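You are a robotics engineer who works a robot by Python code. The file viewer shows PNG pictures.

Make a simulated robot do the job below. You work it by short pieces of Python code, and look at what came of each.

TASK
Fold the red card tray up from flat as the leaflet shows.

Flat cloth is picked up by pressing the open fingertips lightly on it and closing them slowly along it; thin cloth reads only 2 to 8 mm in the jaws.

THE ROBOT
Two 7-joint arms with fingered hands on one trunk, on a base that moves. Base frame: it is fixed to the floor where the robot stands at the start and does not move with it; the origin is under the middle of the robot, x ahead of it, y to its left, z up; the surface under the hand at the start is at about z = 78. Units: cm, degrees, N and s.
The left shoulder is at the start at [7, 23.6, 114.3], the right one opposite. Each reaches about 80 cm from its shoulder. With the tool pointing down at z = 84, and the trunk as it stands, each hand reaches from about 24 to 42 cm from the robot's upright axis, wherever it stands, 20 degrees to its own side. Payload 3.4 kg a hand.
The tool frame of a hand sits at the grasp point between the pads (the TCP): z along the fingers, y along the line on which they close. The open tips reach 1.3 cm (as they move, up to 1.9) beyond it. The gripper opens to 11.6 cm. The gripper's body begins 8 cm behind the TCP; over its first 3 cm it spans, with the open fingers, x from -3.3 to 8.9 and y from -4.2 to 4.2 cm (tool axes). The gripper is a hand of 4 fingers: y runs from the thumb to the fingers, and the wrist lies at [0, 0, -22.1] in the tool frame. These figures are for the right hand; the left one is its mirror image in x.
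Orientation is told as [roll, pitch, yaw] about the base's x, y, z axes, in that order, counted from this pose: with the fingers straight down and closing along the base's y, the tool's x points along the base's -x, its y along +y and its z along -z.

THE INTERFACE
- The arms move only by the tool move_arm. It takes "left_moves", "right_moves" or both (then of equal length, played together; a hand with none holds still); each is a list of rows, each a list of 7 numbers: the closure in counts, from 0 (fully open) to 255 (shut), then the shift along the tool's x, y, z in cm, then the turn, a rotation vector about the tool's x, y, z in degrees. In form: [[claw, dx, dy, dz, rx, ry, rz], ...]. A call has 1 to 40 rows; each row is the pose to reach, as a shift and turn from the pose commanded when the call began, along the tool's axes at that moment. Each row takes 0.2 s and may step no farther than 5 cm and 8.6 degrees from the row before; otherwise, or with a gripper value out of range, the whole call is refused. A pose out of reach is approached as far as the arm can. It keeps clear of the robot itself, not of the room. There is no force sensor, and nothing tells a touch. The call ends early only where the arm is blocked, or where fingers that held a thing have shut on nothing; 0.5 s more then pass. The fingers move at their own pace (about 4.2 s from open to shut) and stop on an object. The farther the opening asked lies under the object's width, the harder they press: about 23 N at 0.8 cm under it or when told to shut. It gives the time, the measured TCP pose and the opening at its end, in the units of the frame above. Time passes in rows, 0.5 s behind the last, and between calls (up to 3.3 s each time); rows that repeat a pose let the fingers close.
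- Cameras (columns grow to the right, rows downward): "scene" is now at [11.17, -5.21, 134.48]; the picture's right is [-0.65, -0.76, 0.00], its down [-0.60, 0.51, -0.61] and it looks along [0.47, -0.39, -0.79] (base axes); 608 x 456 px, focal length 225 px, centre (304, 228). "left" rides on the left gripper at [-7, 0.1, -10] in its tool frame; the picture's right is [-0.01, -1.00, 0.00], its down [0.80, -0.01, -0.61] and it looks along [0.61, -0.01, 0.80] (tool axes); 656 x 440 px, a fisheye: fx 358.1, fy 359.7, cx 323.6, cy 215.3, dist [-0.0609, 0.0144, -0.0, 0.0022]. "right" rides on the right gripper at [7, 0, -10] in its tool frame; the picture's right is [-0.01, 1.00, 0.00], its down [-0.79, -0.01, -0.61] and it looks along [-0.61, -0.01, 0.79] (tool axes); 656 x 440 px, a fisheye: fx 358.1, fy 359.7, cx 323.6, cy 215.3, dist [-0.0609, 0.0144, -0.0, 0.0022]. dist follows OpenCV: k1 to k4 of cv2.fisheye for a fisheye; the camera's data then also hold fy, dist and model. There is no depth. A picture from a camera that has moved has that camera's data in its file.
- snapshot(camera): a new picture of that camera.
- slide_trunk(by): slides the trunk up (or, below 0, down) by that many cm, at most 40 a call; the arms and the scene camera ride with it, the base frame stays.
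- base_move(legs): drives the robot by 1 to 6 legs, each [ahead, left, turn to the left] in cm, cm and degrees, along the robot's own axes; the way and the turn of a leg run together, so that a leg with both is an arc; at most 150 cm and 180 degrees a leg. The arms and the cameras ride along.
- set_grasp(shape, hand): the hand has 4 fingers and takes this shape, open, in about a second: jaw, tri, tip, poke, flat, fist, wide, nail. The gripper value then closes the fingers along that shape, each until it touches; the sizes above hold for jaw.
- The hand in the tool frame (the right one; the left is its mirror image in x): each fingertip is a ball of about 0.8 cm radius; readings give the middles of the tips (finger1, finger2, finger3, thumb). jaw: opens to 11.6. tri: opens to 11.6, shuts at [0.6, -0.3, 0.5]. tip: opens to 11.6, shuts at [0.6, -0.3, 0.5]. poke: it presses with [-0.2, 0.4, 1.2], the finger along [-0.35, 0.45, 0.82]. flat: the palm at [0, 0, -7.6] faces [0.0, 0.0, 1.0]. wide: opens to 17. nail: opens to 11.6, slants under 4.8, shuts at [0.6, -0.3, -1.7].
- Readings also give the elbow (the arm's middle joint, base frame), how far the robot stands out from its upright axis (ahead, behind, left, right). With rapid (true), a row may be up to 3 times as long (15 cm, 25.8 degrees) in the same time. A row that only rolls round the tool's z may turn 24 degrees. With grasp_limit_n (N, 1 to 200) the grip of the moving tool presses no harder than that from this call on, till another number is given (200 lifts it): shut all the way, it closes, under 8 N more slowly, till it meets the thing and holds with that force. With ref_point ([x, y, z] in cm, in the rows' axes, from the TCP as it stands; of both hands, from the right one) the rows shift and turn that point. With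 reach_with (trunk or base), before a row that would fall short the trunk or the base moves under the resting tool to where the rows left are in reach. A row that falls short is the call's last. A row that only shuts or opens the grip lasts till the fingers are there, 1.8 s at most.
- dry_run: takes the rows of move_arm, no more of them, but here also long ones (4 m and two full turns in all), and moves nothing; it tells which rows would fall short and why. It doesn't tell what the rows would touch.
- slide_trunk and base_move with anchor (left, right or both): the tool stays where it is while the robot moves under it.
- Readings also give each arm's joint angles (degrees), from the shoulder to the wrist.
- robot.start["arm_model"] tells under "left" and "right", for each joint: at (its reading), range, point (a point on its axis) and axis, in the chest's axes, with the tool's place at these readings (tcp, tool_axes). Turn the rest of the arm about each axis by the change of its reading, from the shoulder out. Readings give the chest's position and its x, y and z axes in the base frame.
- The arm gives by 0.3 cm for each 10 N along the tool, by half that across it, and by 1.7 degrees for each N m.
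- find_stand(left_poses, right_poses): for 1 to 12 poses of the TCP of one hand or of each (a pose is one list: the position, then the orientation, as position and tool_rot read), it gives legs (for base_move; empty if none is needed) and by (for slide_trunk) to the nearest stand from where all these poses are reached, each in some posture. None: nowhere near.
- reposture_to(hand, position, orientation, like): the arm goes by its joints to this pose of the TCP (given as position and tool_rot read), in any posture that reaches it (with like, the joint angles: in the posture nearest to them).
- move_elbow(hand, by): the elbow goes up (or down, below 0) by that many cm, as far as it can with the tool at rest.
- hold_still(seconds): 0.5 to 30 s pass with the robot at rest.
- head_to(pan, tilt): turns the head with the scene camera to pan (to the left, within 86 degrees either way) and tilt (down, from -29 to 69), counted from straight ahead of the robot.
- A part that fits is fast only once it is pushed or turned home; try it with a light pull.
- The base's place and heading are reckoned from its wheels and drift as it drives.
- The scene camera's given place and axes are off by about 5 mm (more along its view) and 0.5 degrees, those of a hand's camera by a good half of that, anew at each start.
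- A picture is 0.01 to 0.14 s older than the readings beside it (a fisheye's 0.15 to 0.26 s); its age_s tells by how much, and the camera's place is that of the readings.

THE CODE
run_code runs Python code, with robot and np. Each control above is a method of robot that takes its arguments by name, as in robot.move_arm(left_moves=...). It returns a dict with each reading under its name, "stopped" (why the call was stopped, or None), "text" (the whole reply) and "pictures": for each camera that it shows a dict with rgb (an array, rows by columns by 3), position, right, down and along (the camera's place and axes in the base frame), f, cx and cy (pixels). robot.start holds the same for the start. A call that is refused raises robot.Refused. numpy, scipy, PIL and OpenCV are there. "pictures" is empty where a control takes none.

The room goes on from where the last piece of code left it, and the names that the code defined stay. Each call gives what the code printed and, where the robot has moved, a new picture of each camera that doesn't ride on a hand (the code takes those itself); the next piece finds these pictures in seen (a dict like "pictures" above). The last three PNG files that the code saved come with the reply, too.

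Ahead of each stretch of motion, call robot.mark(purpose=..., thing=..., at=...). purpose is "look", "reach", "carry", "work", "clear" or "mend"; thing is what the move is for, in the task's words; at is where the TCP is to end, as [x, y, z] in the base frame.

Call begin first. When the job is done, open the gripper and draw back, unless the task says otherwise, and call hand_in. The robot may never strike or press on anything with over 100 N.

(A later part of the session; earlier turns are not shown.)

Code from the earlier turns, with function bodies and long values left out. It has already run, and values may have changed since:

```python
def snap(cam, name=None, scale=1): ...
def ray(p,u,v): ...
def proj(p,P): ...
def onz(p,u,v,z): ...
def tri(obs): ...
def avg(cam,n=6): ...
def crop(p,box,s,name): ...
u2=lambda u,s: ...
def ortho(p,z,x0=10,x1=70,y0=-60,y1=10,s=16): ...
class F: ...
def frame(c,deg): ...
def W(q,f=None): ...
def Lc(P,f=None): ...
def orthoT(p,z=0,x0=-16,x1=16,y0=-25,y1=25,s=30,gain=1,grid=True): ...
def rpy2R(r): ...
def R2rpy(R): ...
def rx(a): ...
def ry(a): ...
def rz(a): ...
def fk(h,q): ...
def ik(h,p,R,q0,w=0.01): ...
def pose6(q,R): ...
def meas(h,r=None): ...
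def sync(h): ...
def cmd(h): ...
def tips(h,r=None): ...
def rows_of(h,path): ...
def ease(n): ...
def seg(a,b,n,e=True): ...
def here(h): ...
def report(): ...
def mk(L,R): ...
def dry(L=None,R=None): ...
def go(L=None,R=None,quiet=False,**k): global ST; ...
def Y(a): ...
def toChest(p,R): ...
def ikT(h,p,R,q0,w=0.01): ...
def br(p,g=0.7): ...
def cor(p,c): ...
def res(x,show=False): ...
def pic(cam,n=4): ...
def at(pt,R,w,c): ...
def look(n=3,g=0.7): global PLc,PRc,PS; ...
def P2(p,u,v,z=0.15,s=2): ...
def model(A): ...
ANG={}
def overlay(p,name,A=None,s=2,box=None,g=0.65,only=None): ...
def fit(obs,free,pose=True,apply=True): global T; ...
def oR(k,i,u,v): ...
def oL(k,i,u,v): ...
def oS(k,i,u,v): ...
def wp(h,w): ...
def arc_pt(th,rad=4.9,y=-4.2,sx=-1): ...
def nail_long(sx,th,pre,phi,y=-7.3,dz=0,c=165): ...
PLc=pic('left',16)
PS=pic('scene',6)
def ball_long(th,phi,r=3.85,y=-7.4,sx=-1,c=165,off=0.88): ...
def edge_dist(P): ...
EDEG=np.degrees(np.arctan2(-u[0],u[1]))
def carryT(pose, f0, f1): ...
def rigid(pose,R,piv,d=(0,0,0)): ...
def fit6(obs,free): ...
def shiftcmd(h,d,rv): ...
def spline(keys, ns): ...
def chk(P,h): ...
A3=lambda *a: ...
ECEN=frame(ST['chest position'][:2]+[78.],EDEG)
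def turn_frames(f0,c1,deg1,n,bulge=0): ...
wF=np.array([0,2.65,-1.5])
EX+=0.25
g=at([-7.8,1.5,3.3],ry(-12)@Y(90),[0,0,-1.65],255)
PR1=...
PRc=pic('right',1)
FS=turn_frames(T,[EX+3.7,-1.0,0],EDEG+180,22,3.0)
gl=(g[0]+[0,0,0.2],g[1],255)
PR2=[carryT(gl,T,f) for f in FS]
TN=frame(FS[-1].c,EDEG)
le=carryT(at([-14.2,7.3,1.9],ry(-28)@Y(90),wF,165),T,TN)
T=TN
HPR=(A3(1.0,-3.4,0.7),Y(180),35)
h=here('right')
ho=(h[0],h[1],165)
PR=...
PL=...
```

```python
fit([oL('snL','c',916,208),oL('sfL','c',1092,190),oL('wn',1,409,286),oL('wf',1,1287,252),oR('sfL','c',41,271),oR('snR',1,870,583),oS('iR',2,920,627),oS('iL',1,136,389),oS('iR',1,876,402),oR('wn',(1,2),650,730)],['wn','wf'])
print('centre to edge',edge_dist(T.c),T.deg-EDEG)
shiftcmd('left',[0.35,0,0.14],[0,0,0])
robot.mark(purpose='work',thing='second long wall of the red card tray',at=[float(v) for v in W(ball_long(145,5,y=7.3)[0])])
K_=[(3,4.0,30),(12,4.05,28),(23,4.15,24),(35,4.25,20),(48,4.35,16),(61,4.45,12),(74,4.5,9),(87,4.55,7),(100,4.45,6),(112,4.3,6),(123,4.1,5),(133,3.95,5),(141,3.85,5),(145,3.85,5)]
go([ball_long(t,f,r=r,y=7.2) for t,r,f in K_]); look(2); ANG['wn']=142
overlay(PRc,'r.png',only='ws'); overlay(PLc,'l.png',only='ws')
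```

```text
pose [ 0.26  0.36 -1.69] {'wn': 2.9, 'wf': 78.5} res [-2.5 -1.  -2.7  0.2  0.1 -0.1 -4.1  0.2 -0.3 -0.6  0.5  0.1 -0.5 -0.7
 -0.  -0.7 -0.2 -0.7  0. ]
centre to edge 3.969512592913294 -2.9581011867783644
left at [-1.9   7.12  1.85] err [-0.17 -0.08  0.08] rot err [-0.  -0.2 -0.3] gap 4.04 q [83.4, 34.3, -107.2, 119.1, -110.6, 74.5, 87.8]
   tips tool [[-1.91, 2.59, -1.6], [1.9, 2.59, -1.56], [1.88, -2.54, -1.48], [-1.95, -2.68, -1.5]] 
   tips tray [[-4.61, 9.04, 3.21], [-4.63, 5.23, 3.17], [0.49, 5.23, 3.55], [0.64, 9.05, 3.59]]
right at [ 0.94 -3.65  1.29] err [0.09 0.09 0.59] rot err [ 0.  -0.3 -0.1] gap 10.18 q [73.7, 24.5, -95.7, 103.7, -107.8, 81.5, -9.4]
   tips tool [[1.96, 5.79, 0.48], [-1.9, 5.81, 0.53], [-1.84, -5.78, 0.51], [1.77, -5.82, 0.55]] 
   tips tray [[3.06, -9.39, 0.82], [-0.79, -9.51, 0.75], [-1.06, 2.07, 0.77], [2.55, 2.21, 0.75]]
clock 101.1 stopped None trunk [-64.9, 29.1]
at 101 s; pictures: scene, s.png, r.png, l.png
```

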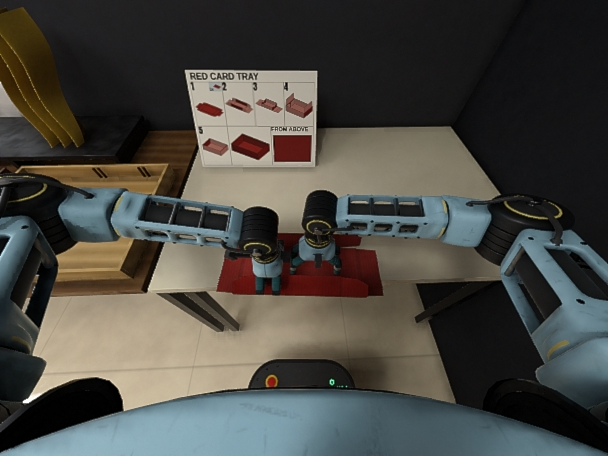

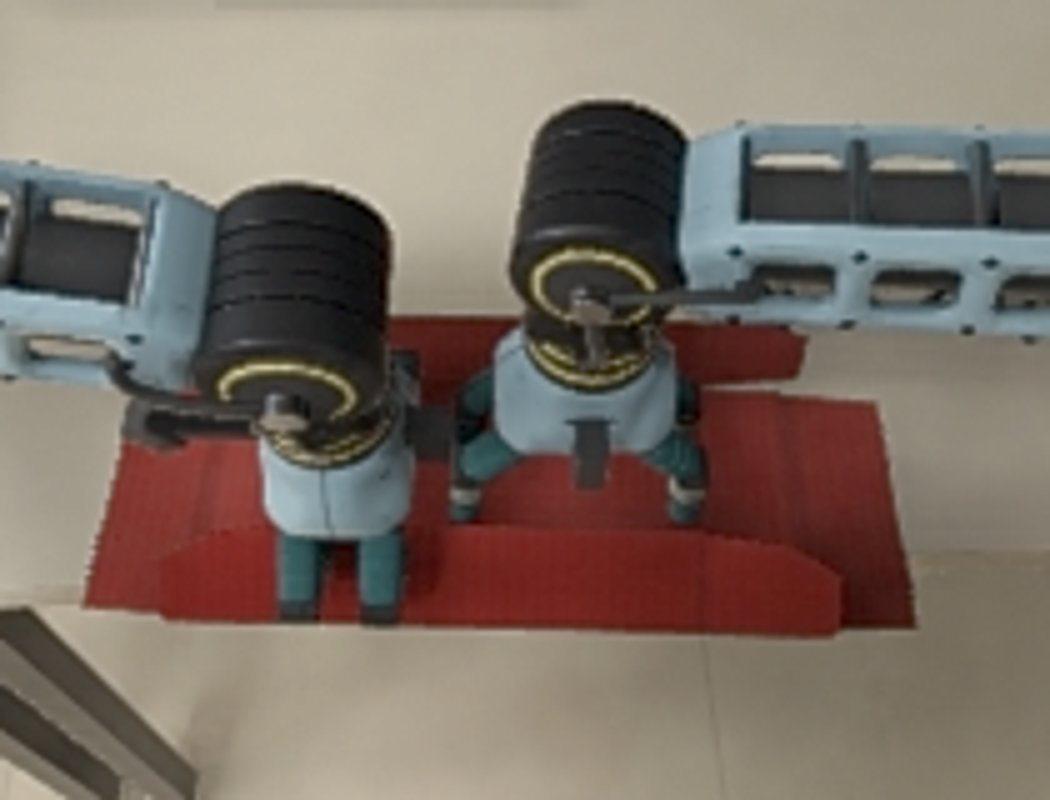

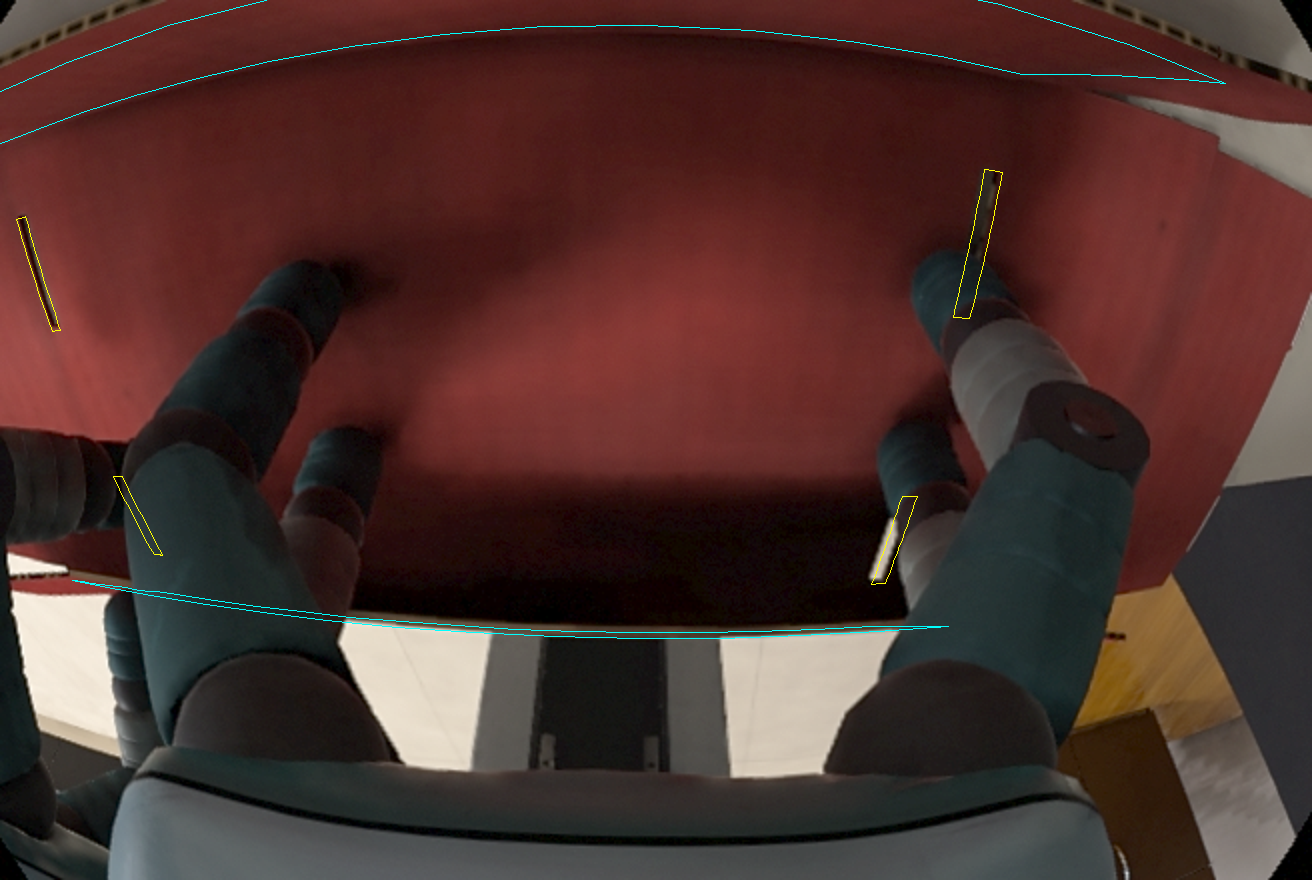

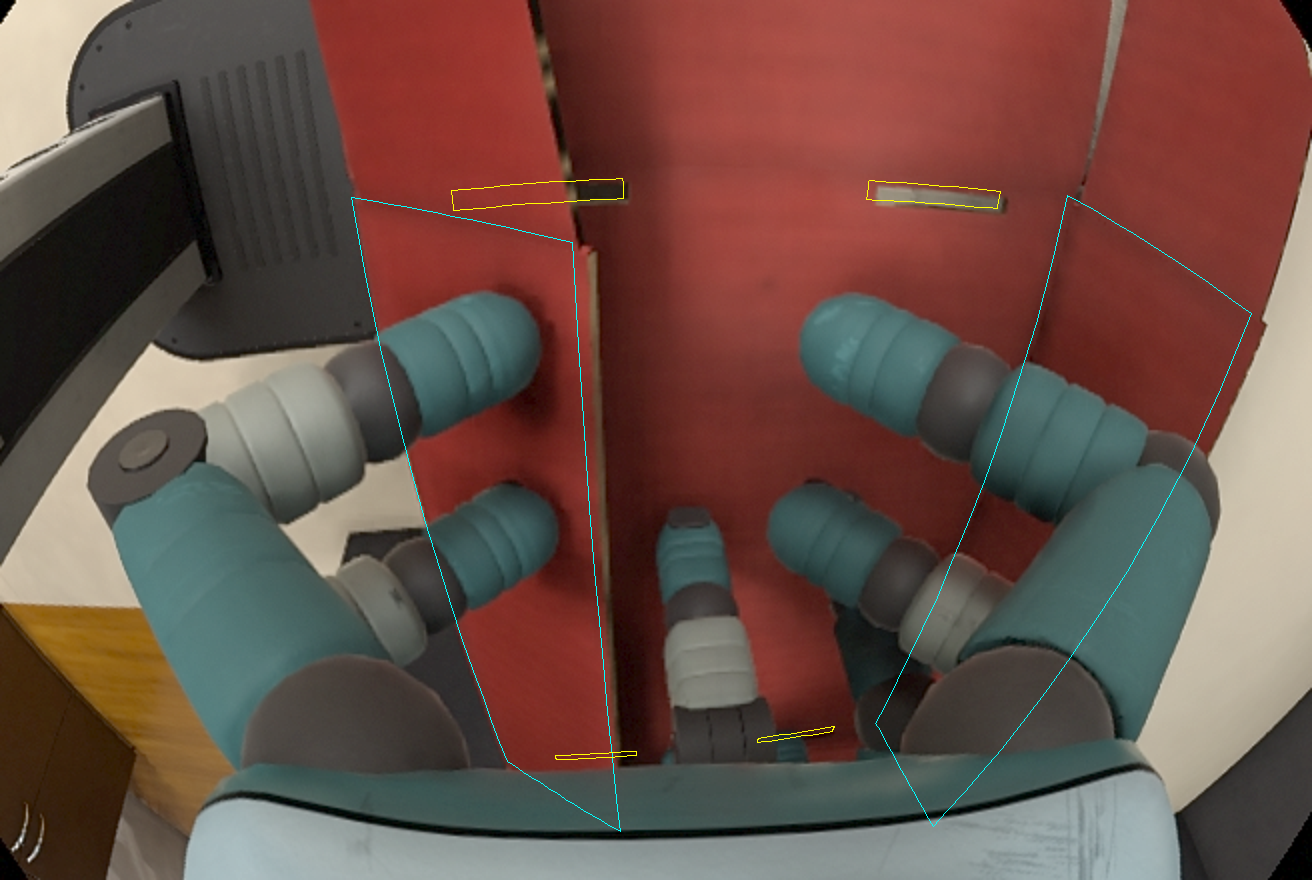

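```python
def tipw(c,side=1):
    return A3(0,side*np.interp(c,[0,110,150,165,255],[6.6,4.1,3.0,2.65,0.6]),np.interp(c,[0,110,150,255],[.48,.42,-1.45,-1.85]))
P=[ball_long(t,f,r=r,y=7.2+0.1*i) for i,(t,r,f) in enumerate([(138,3.9,5),(124,4.0,4),(107,4.1,3),(90,4.1,2)])]
cs=[153,141,129,117,105,93,81,69,57,45,33,21,9,0]
xs=np.interp(range(14),[0,1,2,3,13],[-9.0,-9.7,-10.1,-10.3,-10.4]); ys=7.6+(15.6-7.6)*ease(14)
P+=[at([x,y,3.3],Y(90),tipw(c),c) for x,y,c in zip(xs,ys,cs)]
robot.mark(purpose='reach',thing='left ears of the red card tray',at=[float(v) for v in W(P[-1][0])])
chk(P,'left'); go(P); look(2); ANG['wn']=74
overlay(PRc,'r.png',only='wse'); overlay(PLc,'l.png',only='wse'); overlay(PS,'s.png',s=5,box=(200,170,410,330))
```

```text
left 18 max step 1.29 2.0
left at [-3.77 15.62  3.79] err [0.03 0.02 0.01] rot err [-0.1 -0.2 -0.1] gap 11.58 q [87.0, 53.4, -108.2, 128.0, -104.7, 74.9, 75.8]
   tips tool [[-1.96, 6.55, 0.51], [1.85, 6.49, 0.57], [1.94, -6.62, 0.39], [-1.93, -6.56, 0.49]] 
   tips tray [[-10.32, 17.59, 3.25], [-10.26, 13.78, 3.2], [2.85, 13.66, 3.43], [2.79, 17.53, 3.32]]
right at [ 0.97 -3.61  1.34] err [0.12 0.13 0.64] rot err [0.2 0.  0.1] gap 10.01 q [73.7, 24.5, -95.6, 103.7, -107.5, 81.6, -9.5]
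   tips tool [[1.92, 5.56, 0.46], [-1.93, 5.75, 0.43], [-1.88, -5.38, 0.47], [1.91, -5.75, 0.44]] 
   tips tray [[3.06, -9.11, 0.86], [-0.78, -9.42, 0.89], [-1.08, 1.71, 0.89], [2.69, 2.2, 0.92]]
clock 105.1 stopped None trunk [-64.9, 29.1]
at 105 s; pictures: scene, r.png, l.png, s.png
```

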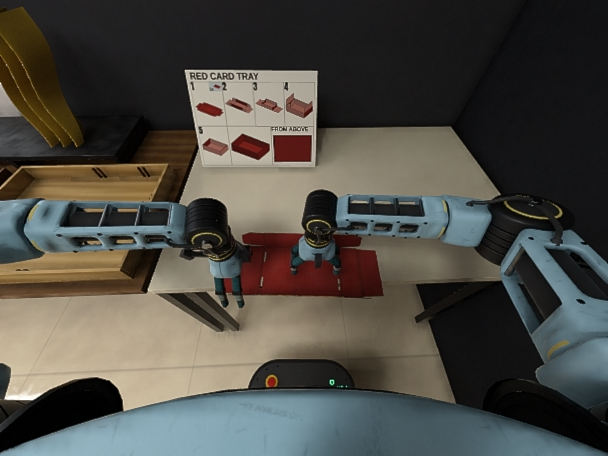

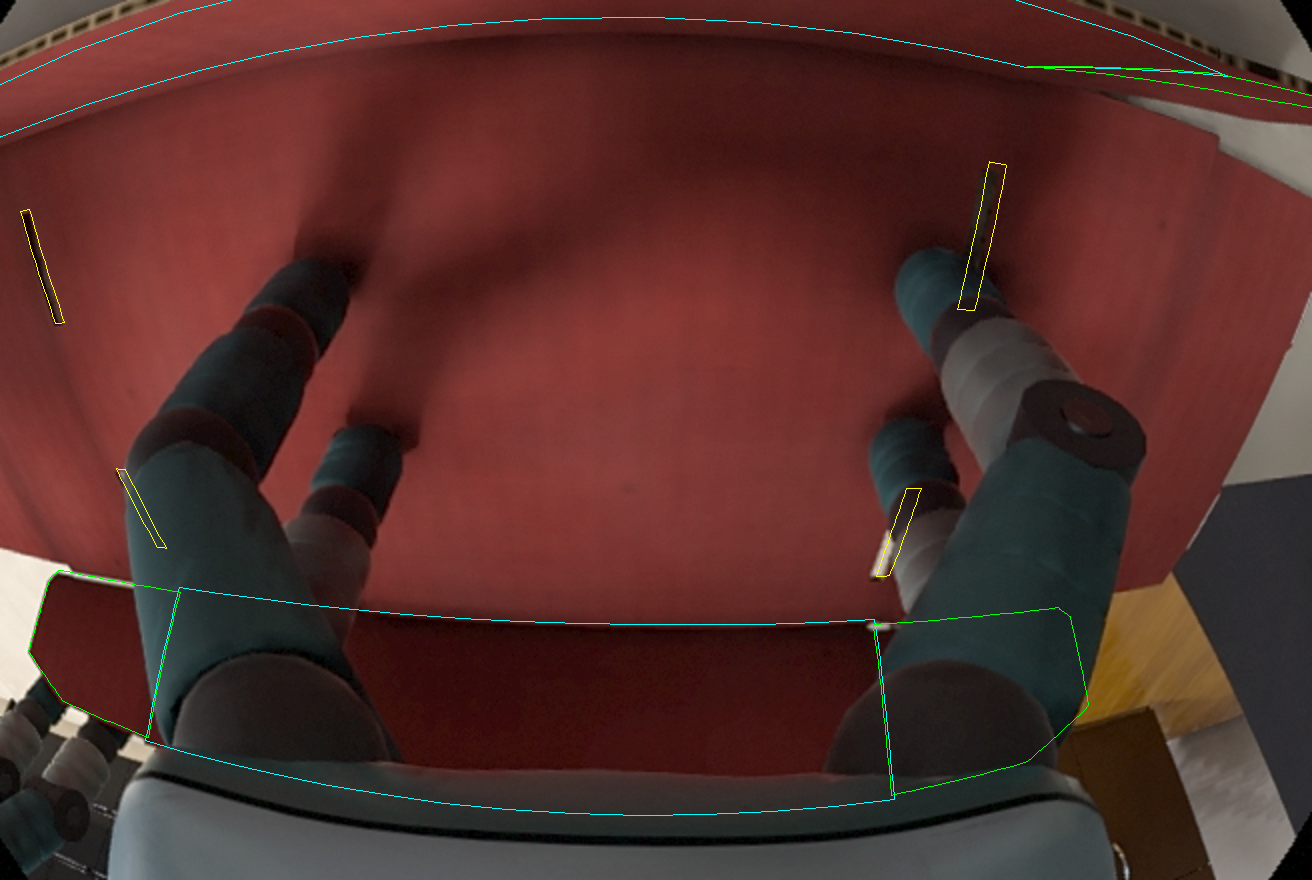

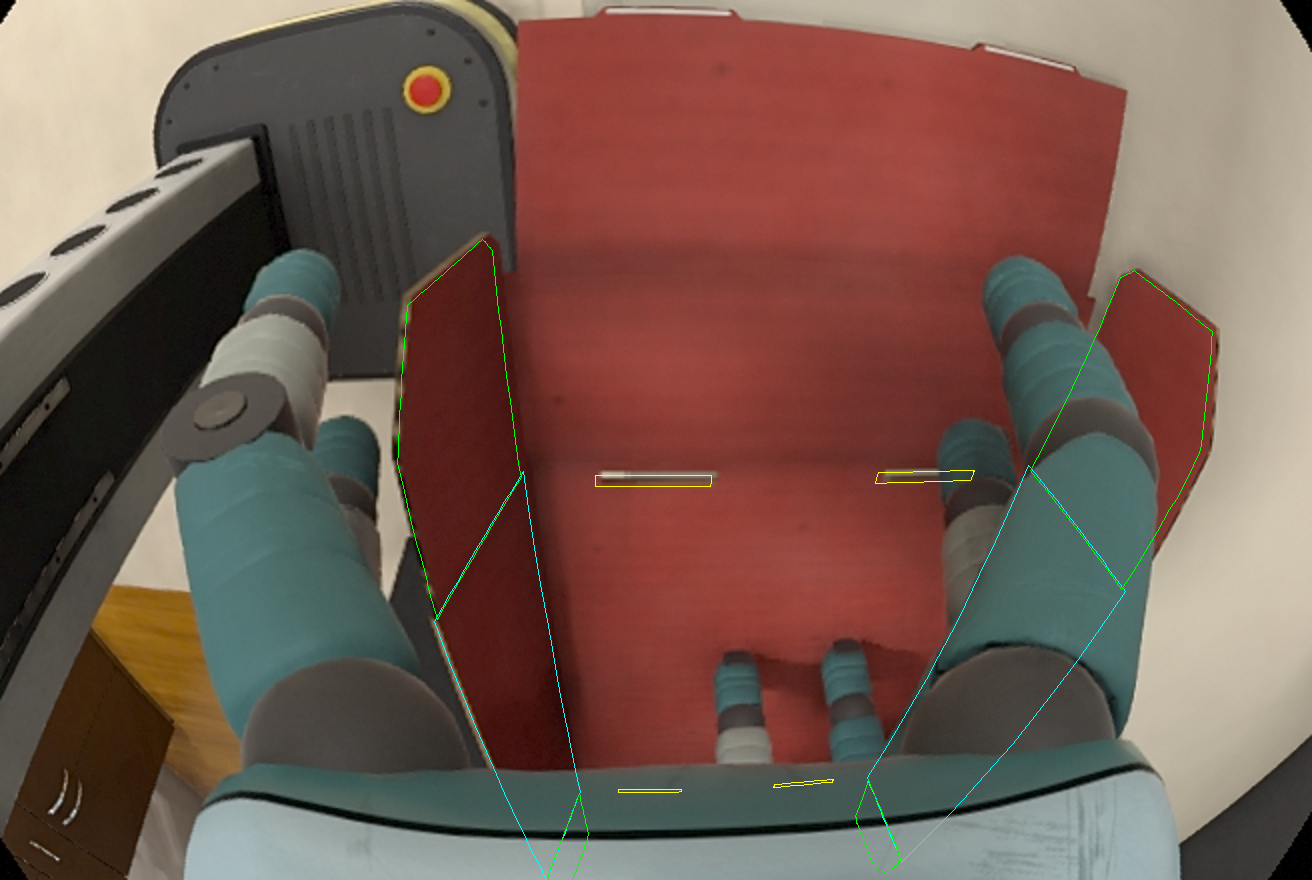

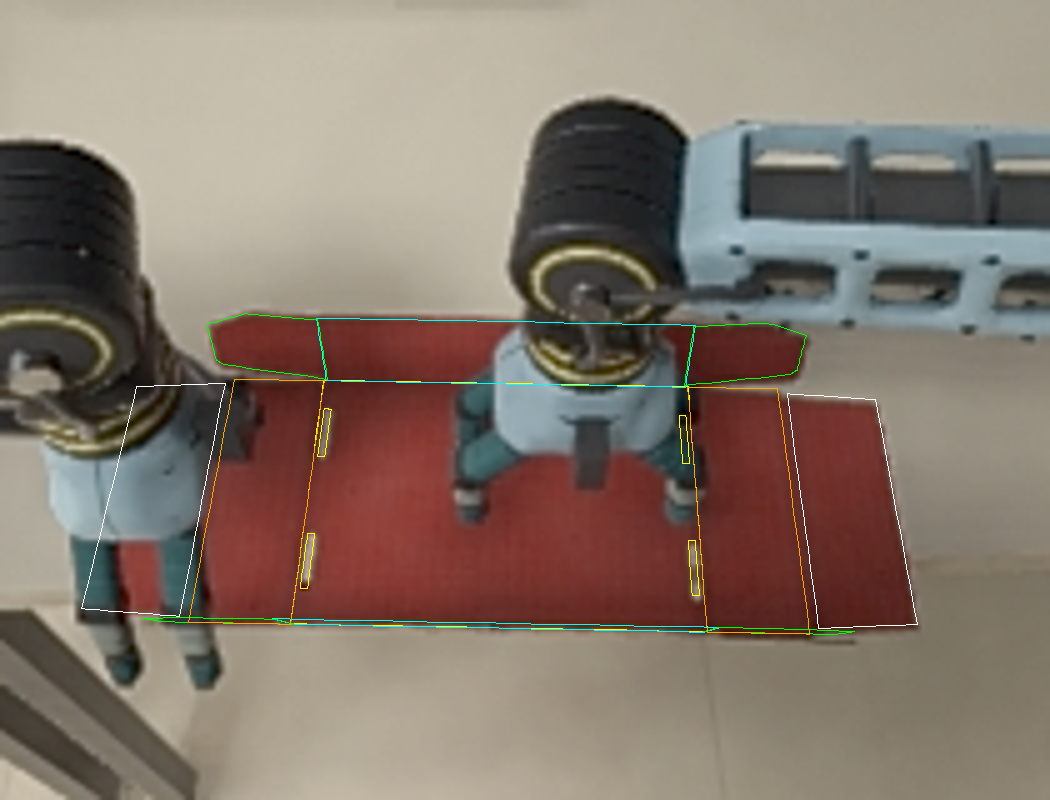

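```python
def ears1(sy):
    P=[at([x,sy*(y+1.9),3.3],ry(-f)@Y(90),tipw(0),0) for x,y,f in[(-9.8,13.7,3),(-8.8,13.6,8),(-7.5,13.5,12.5),(-6.0,13.3,14.5),(-4.5,13.15,14.5),(-3.3,13.05,13.5),(-2.9,13.0,9),(-2.9,13.0,3.5),(-3.0,13.0,0.5)]]
    cs=[12,24,36,48,60,72,84,96,105]
    P+=[at([x,sy*(y+1.9),3.3],Y(90),tipw(c),c) for x,y,c in zip(np.linspace(-3.1,-4.2,9),[13,13,13,12.95,12.85,12.7,12.5,12.2,11.9],cs)]
    return P
P=ears1(1); chk(P,'left')
robot.mark(purpose='work',thing='left ears of the red card tray',at=[float(v) for v in W([0,9.3,3.75])])
go(P); look(2); ANG.update(enL=78,efL=78)
overlay(PRc,'r.png',only='wse'); overlay(PLc,'l.png',only='wse')
```

```text
left 18 max step 1.51 5.5
left at [-0.11 13.91  3.7 ] err [-0.12  0.11 -0.02] rot err [0.  0.  0.2] gap 7.2 q [86.3, 46.5, -106.0, 118.4, -101.5, 74.9, 72.9]
   tips tool [[-1.96, 2.41, 0.47], [1.87, 2.38, 0.44], [1.88, -2.45, 0.59], [-1.86, -3.25, 0.48]] 
   tips tray [[-2.52, 15.87, 3.23], [-2.48, 12.04, 3.26], [2.35, 12.04, 3.11], [3.14, 15.79, 3.22]]
right at [ 0.96 -3.61  1.34] err [0.11 0.13 0.64] rot err [ 0.2 -0.1  0.1] gap 10.02 q [73.7, 24.6, -95.6, 103.8, -107.7, 81.5, -9.4]
   tips tool [[1.92, 5.56, 0.46], [-1.93, 5.75, 0.43], [-1.88, -5.38, 0.47], [1.91, -5.75, 0.44]] 
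   tips tray [[3.05, -9.11, 0.86], [-0.79, -9.42, 0.89], [-1.09, 1.71, 0.89], [2.68, 2.19, 0.92]]
clock 109.3 stopped None trunk [-64.9, 29.1]
at 111 s; pictures: scene, s.png, r.png, l.png
```

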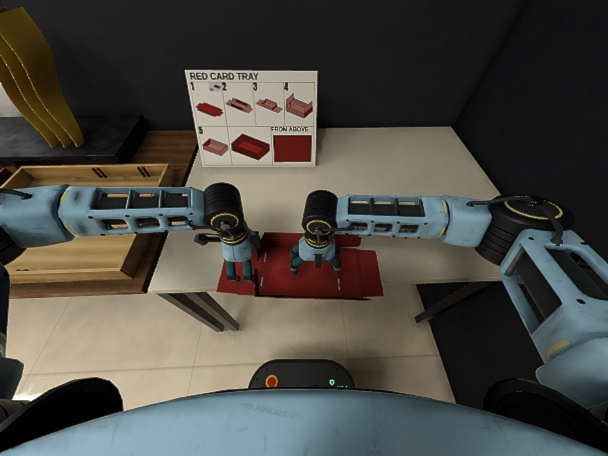

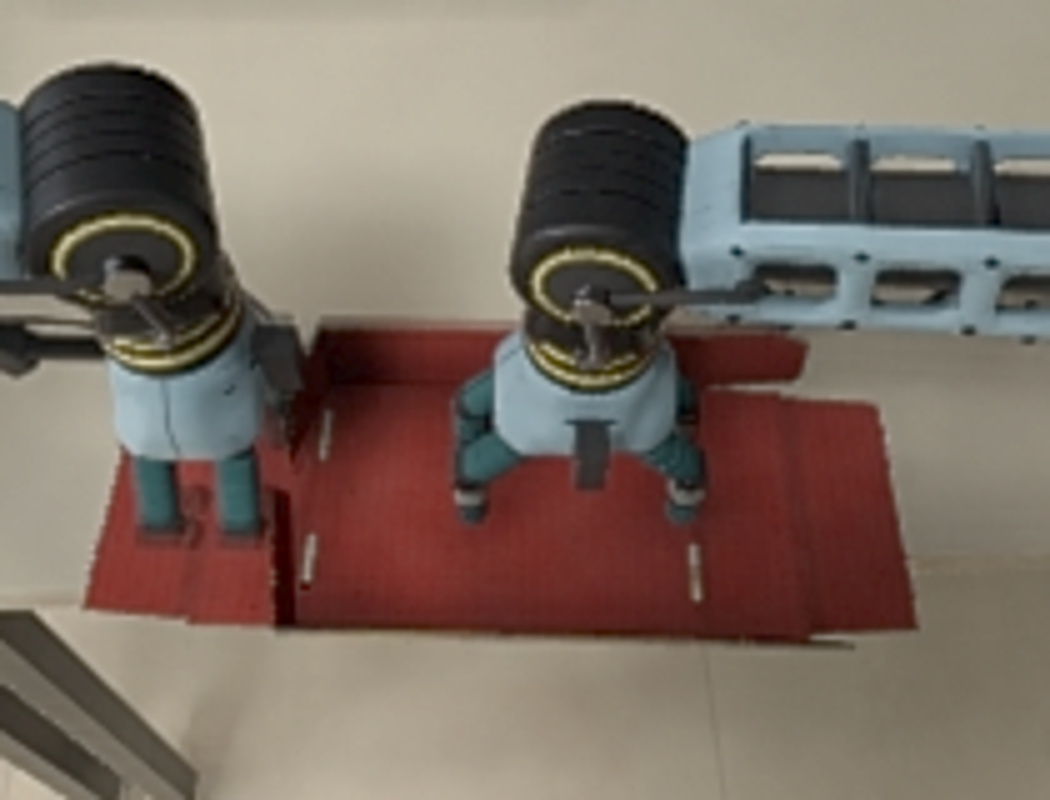

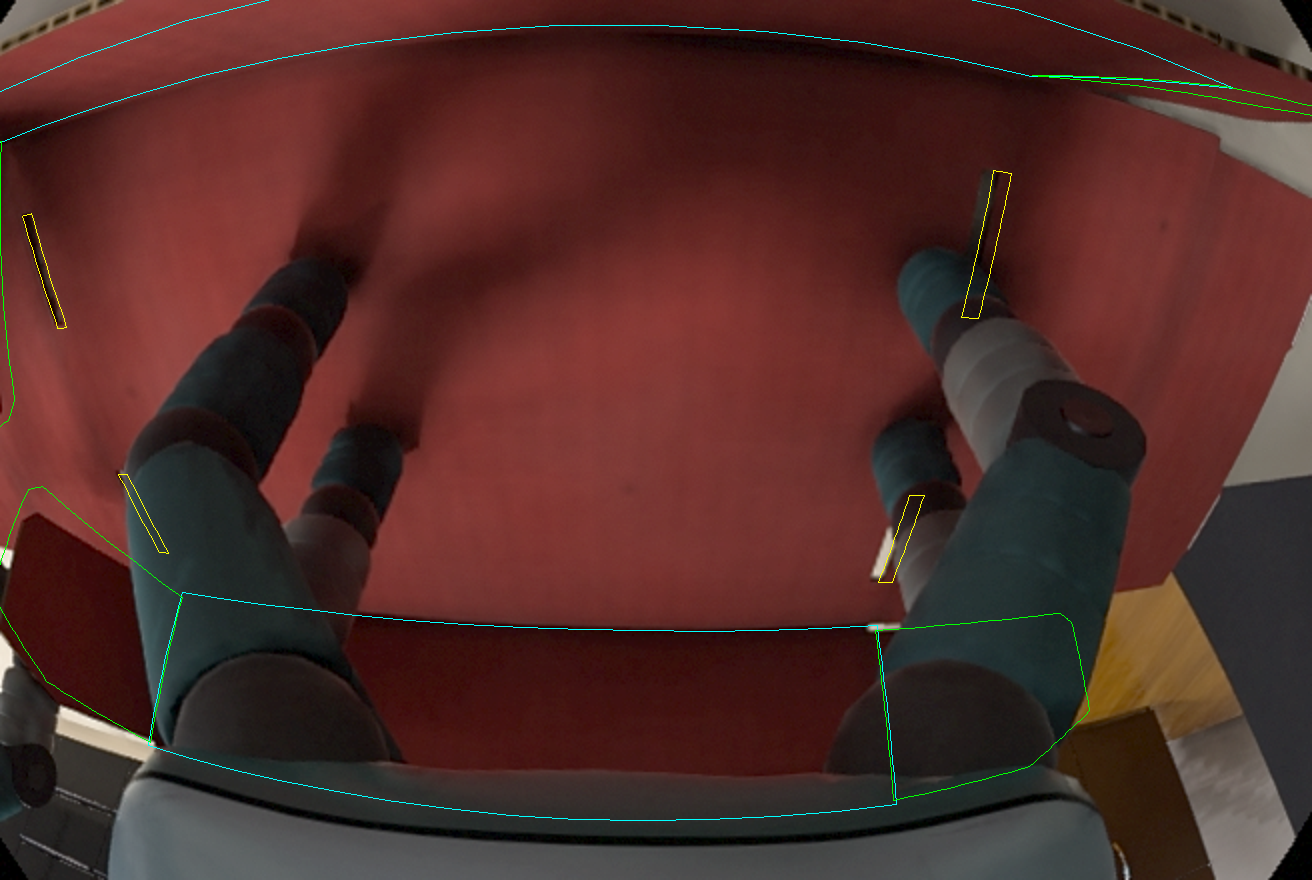

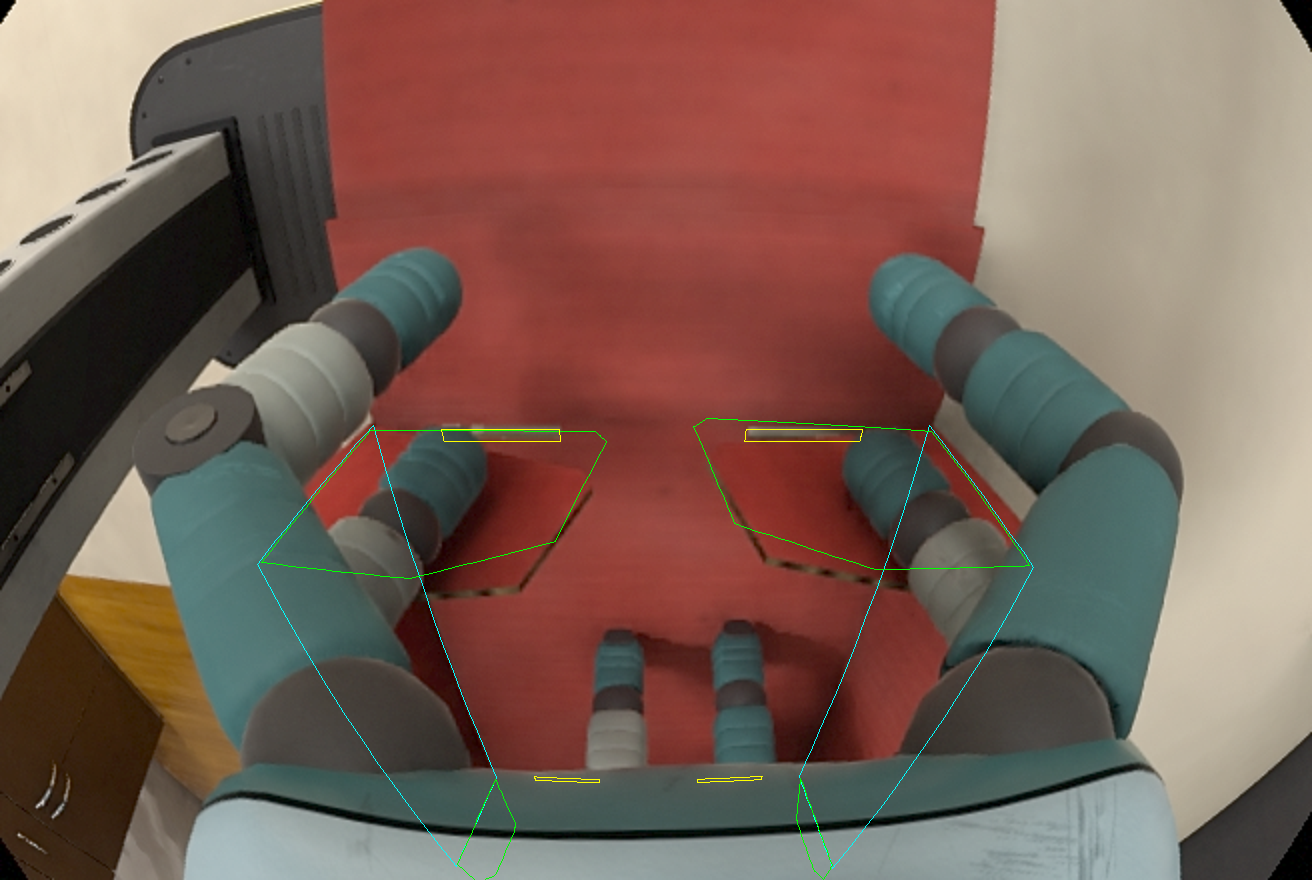

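```python
look(3); p,R=meas('left')
print([(2*proj(PLc,W(p+R@A3(x,y,.45)))).round().tolist() for x in(-1.9,1.9) for y in(4.2,-4.2)])
ANG.update(enL=88,efL=88)
fit([oL('enL',3,591,489),oL('enL',4,522,591),oL('efL',4,767,561),oL('efL',3,727,486)],['enL','efL','wn','wf'],pose=False,apply=False)
overlay(PLc,'l.png',only='wse')
```

```text
[[404.0, 284.0], [895.0, 284.0], [439.0, 456.0], [859.0, 455.0]]
pose [0. 0. 0.] {'enL': 84.7, 'efL': 88.5, 'wn': 94.2, 'wf': 98.8} res [ 25.9   0.8  -0.9 -20.9   0.8  -8.2 -36.1   0.8]
at 111 s; pictures: r.png, s.png, l.png
```

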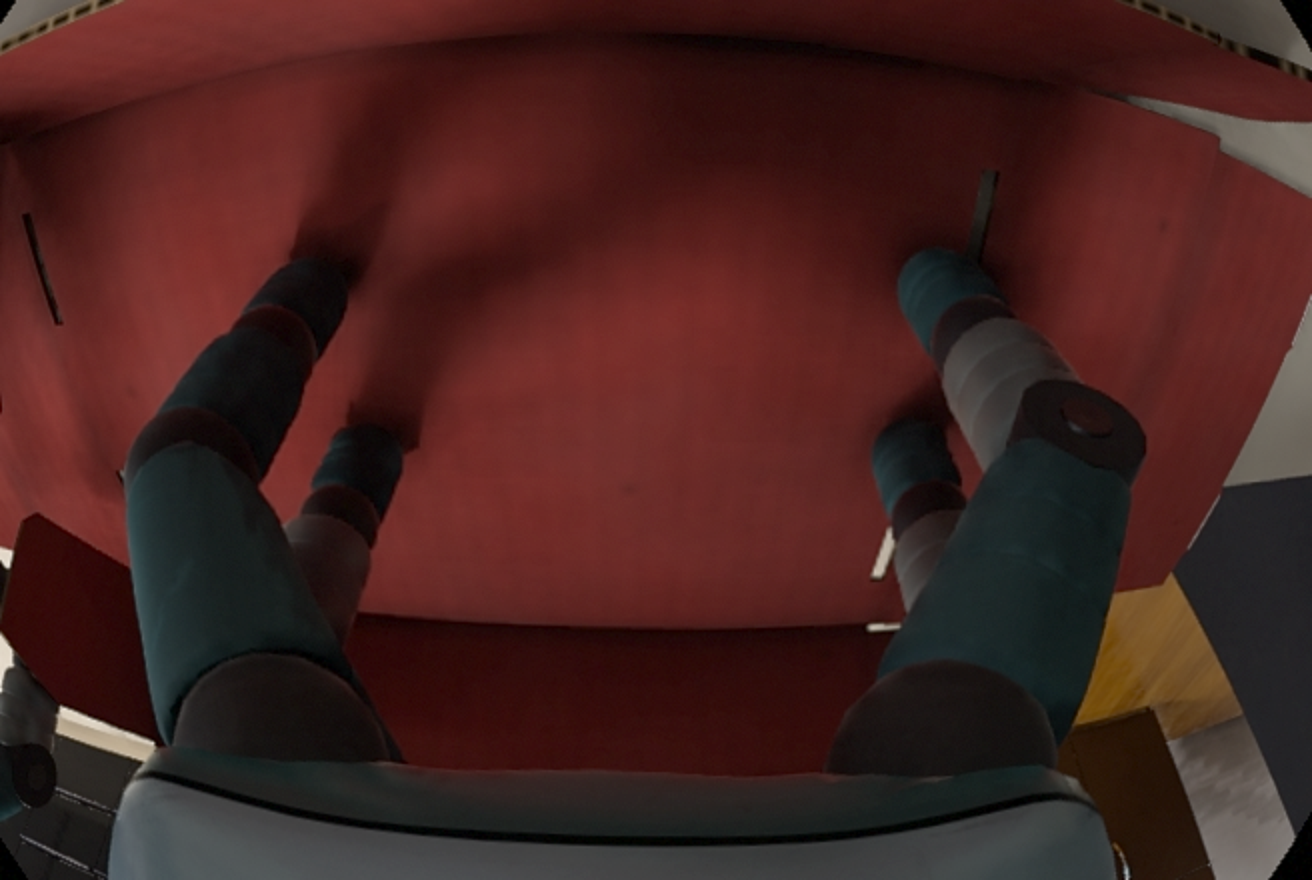

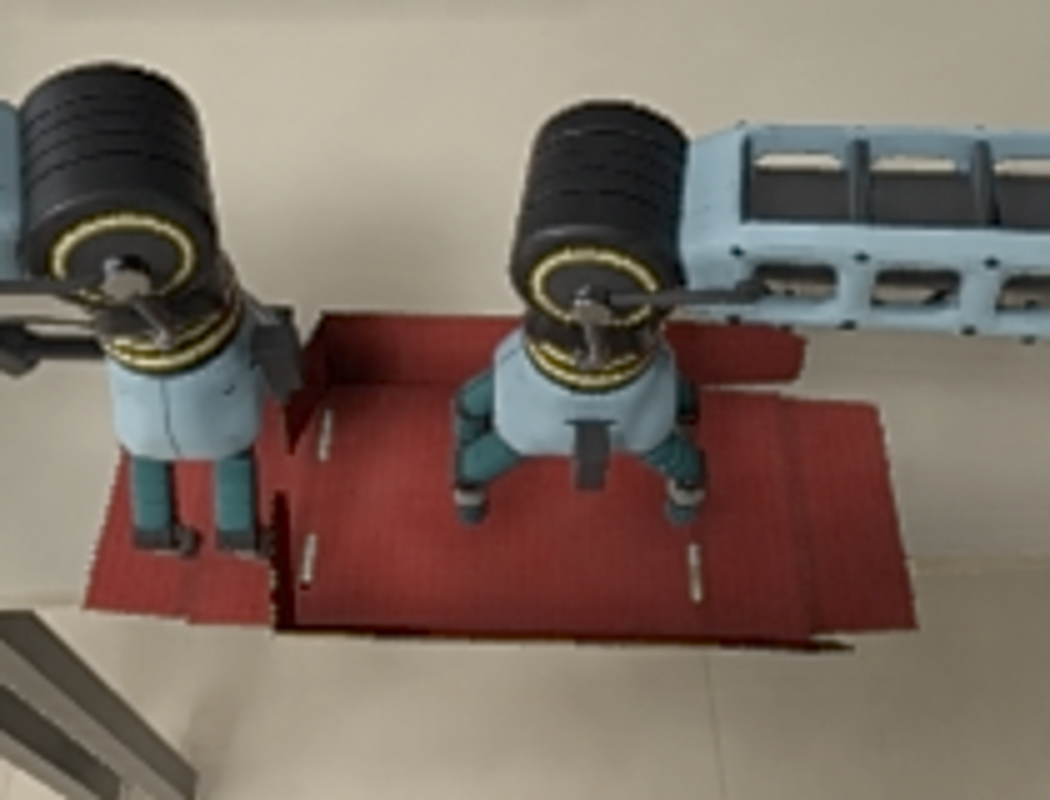

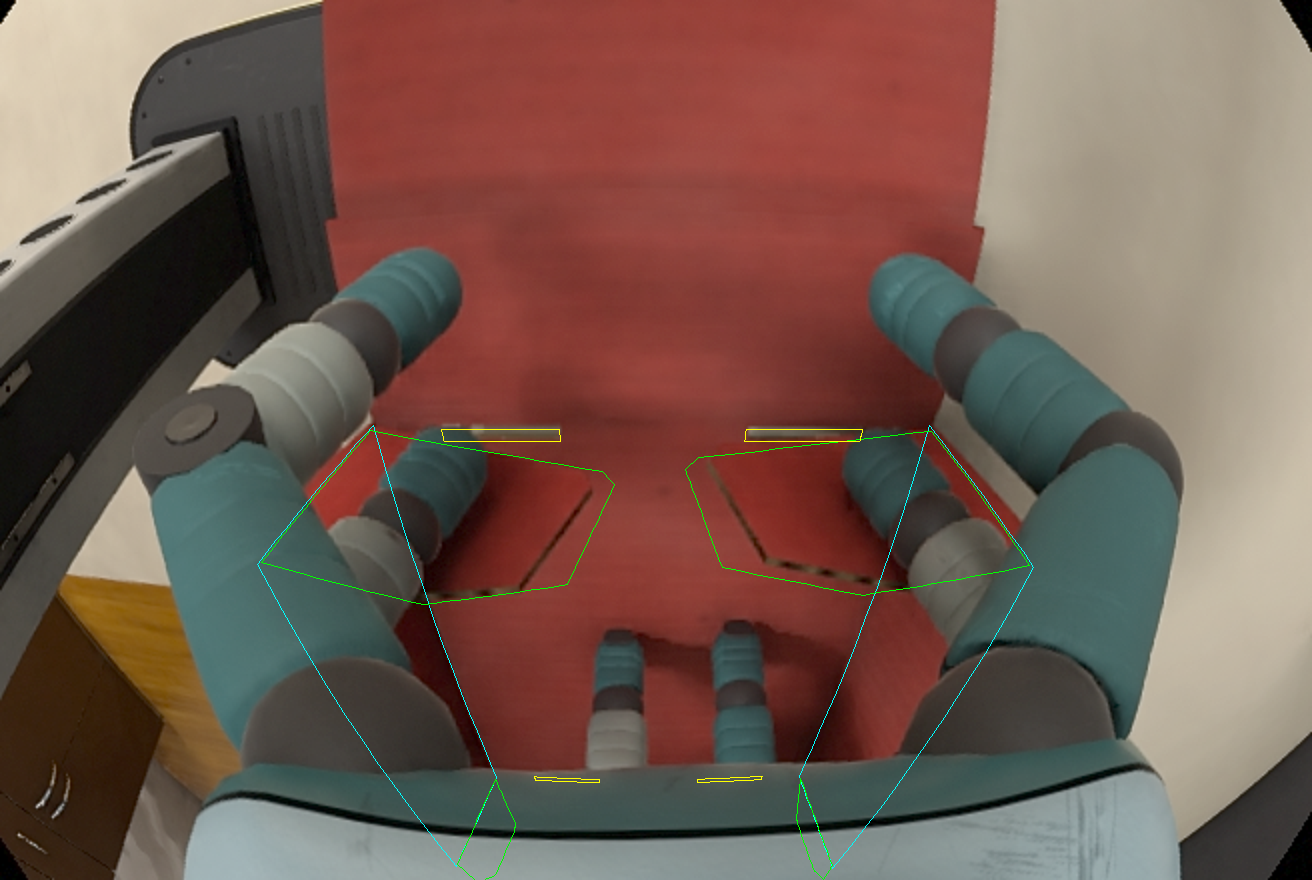

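```python
go(seg(here('left'),(A3(0.1,7.6+1.9,3.9),Y(90),105),7)); look(2); ANG.update(enL=138,efL=138,wn=68,wf=70)
overlay(PRc,'r.png',only='wse'); overlay(PLc,'l.png',only='wse')
```

```text
left at [-0.03  9.56  3.91] err [-0.13  0.06  0.01] rot err [0.1 0.  0.2] gap 6.85 q [85.3, 38.0, -104.2, 115.1, -100.9, 76.3, 78.0]
   tips tool [[-1.9, 4.21, 0.07], [1.92, 4.26, 0.09], [1.85, -4.08, 0.04], [-1.89, -4.19, 0.11]] 
   tips tray [[-4.24, 11.44, 3.84], [-4.28, 7.62, 3.82], [4.06, 7.72, 3.87], [4.16, 11.46, 3.8]]
right at [ 0.96 -3.61  1.34] err [0.11 0.13 0.64] rot err [ 0.3 -0.1  0.1] gap 10.02 q [73.7, 24.5, -95.6, 103.8, -107.7, 81.5, -9.4]
   tips tool [[1.92, 5.56, 0.46], [-1.93, 5.75, 0.43], [-1.88, -5.38, 0.47], [1.91, -5.75, 0.44]] 
   tips tray [[3.05, -9.11, 0.85], [-0.79, -9.42, 0.88], [-1.09, 1.71, 0.89], [2.68, 2.2, 0.93]]
clock 112.5 stopped None trunk [-64.9, 29.1]
at 113 s; pictures: scene, s.png, r.png, l.png
```

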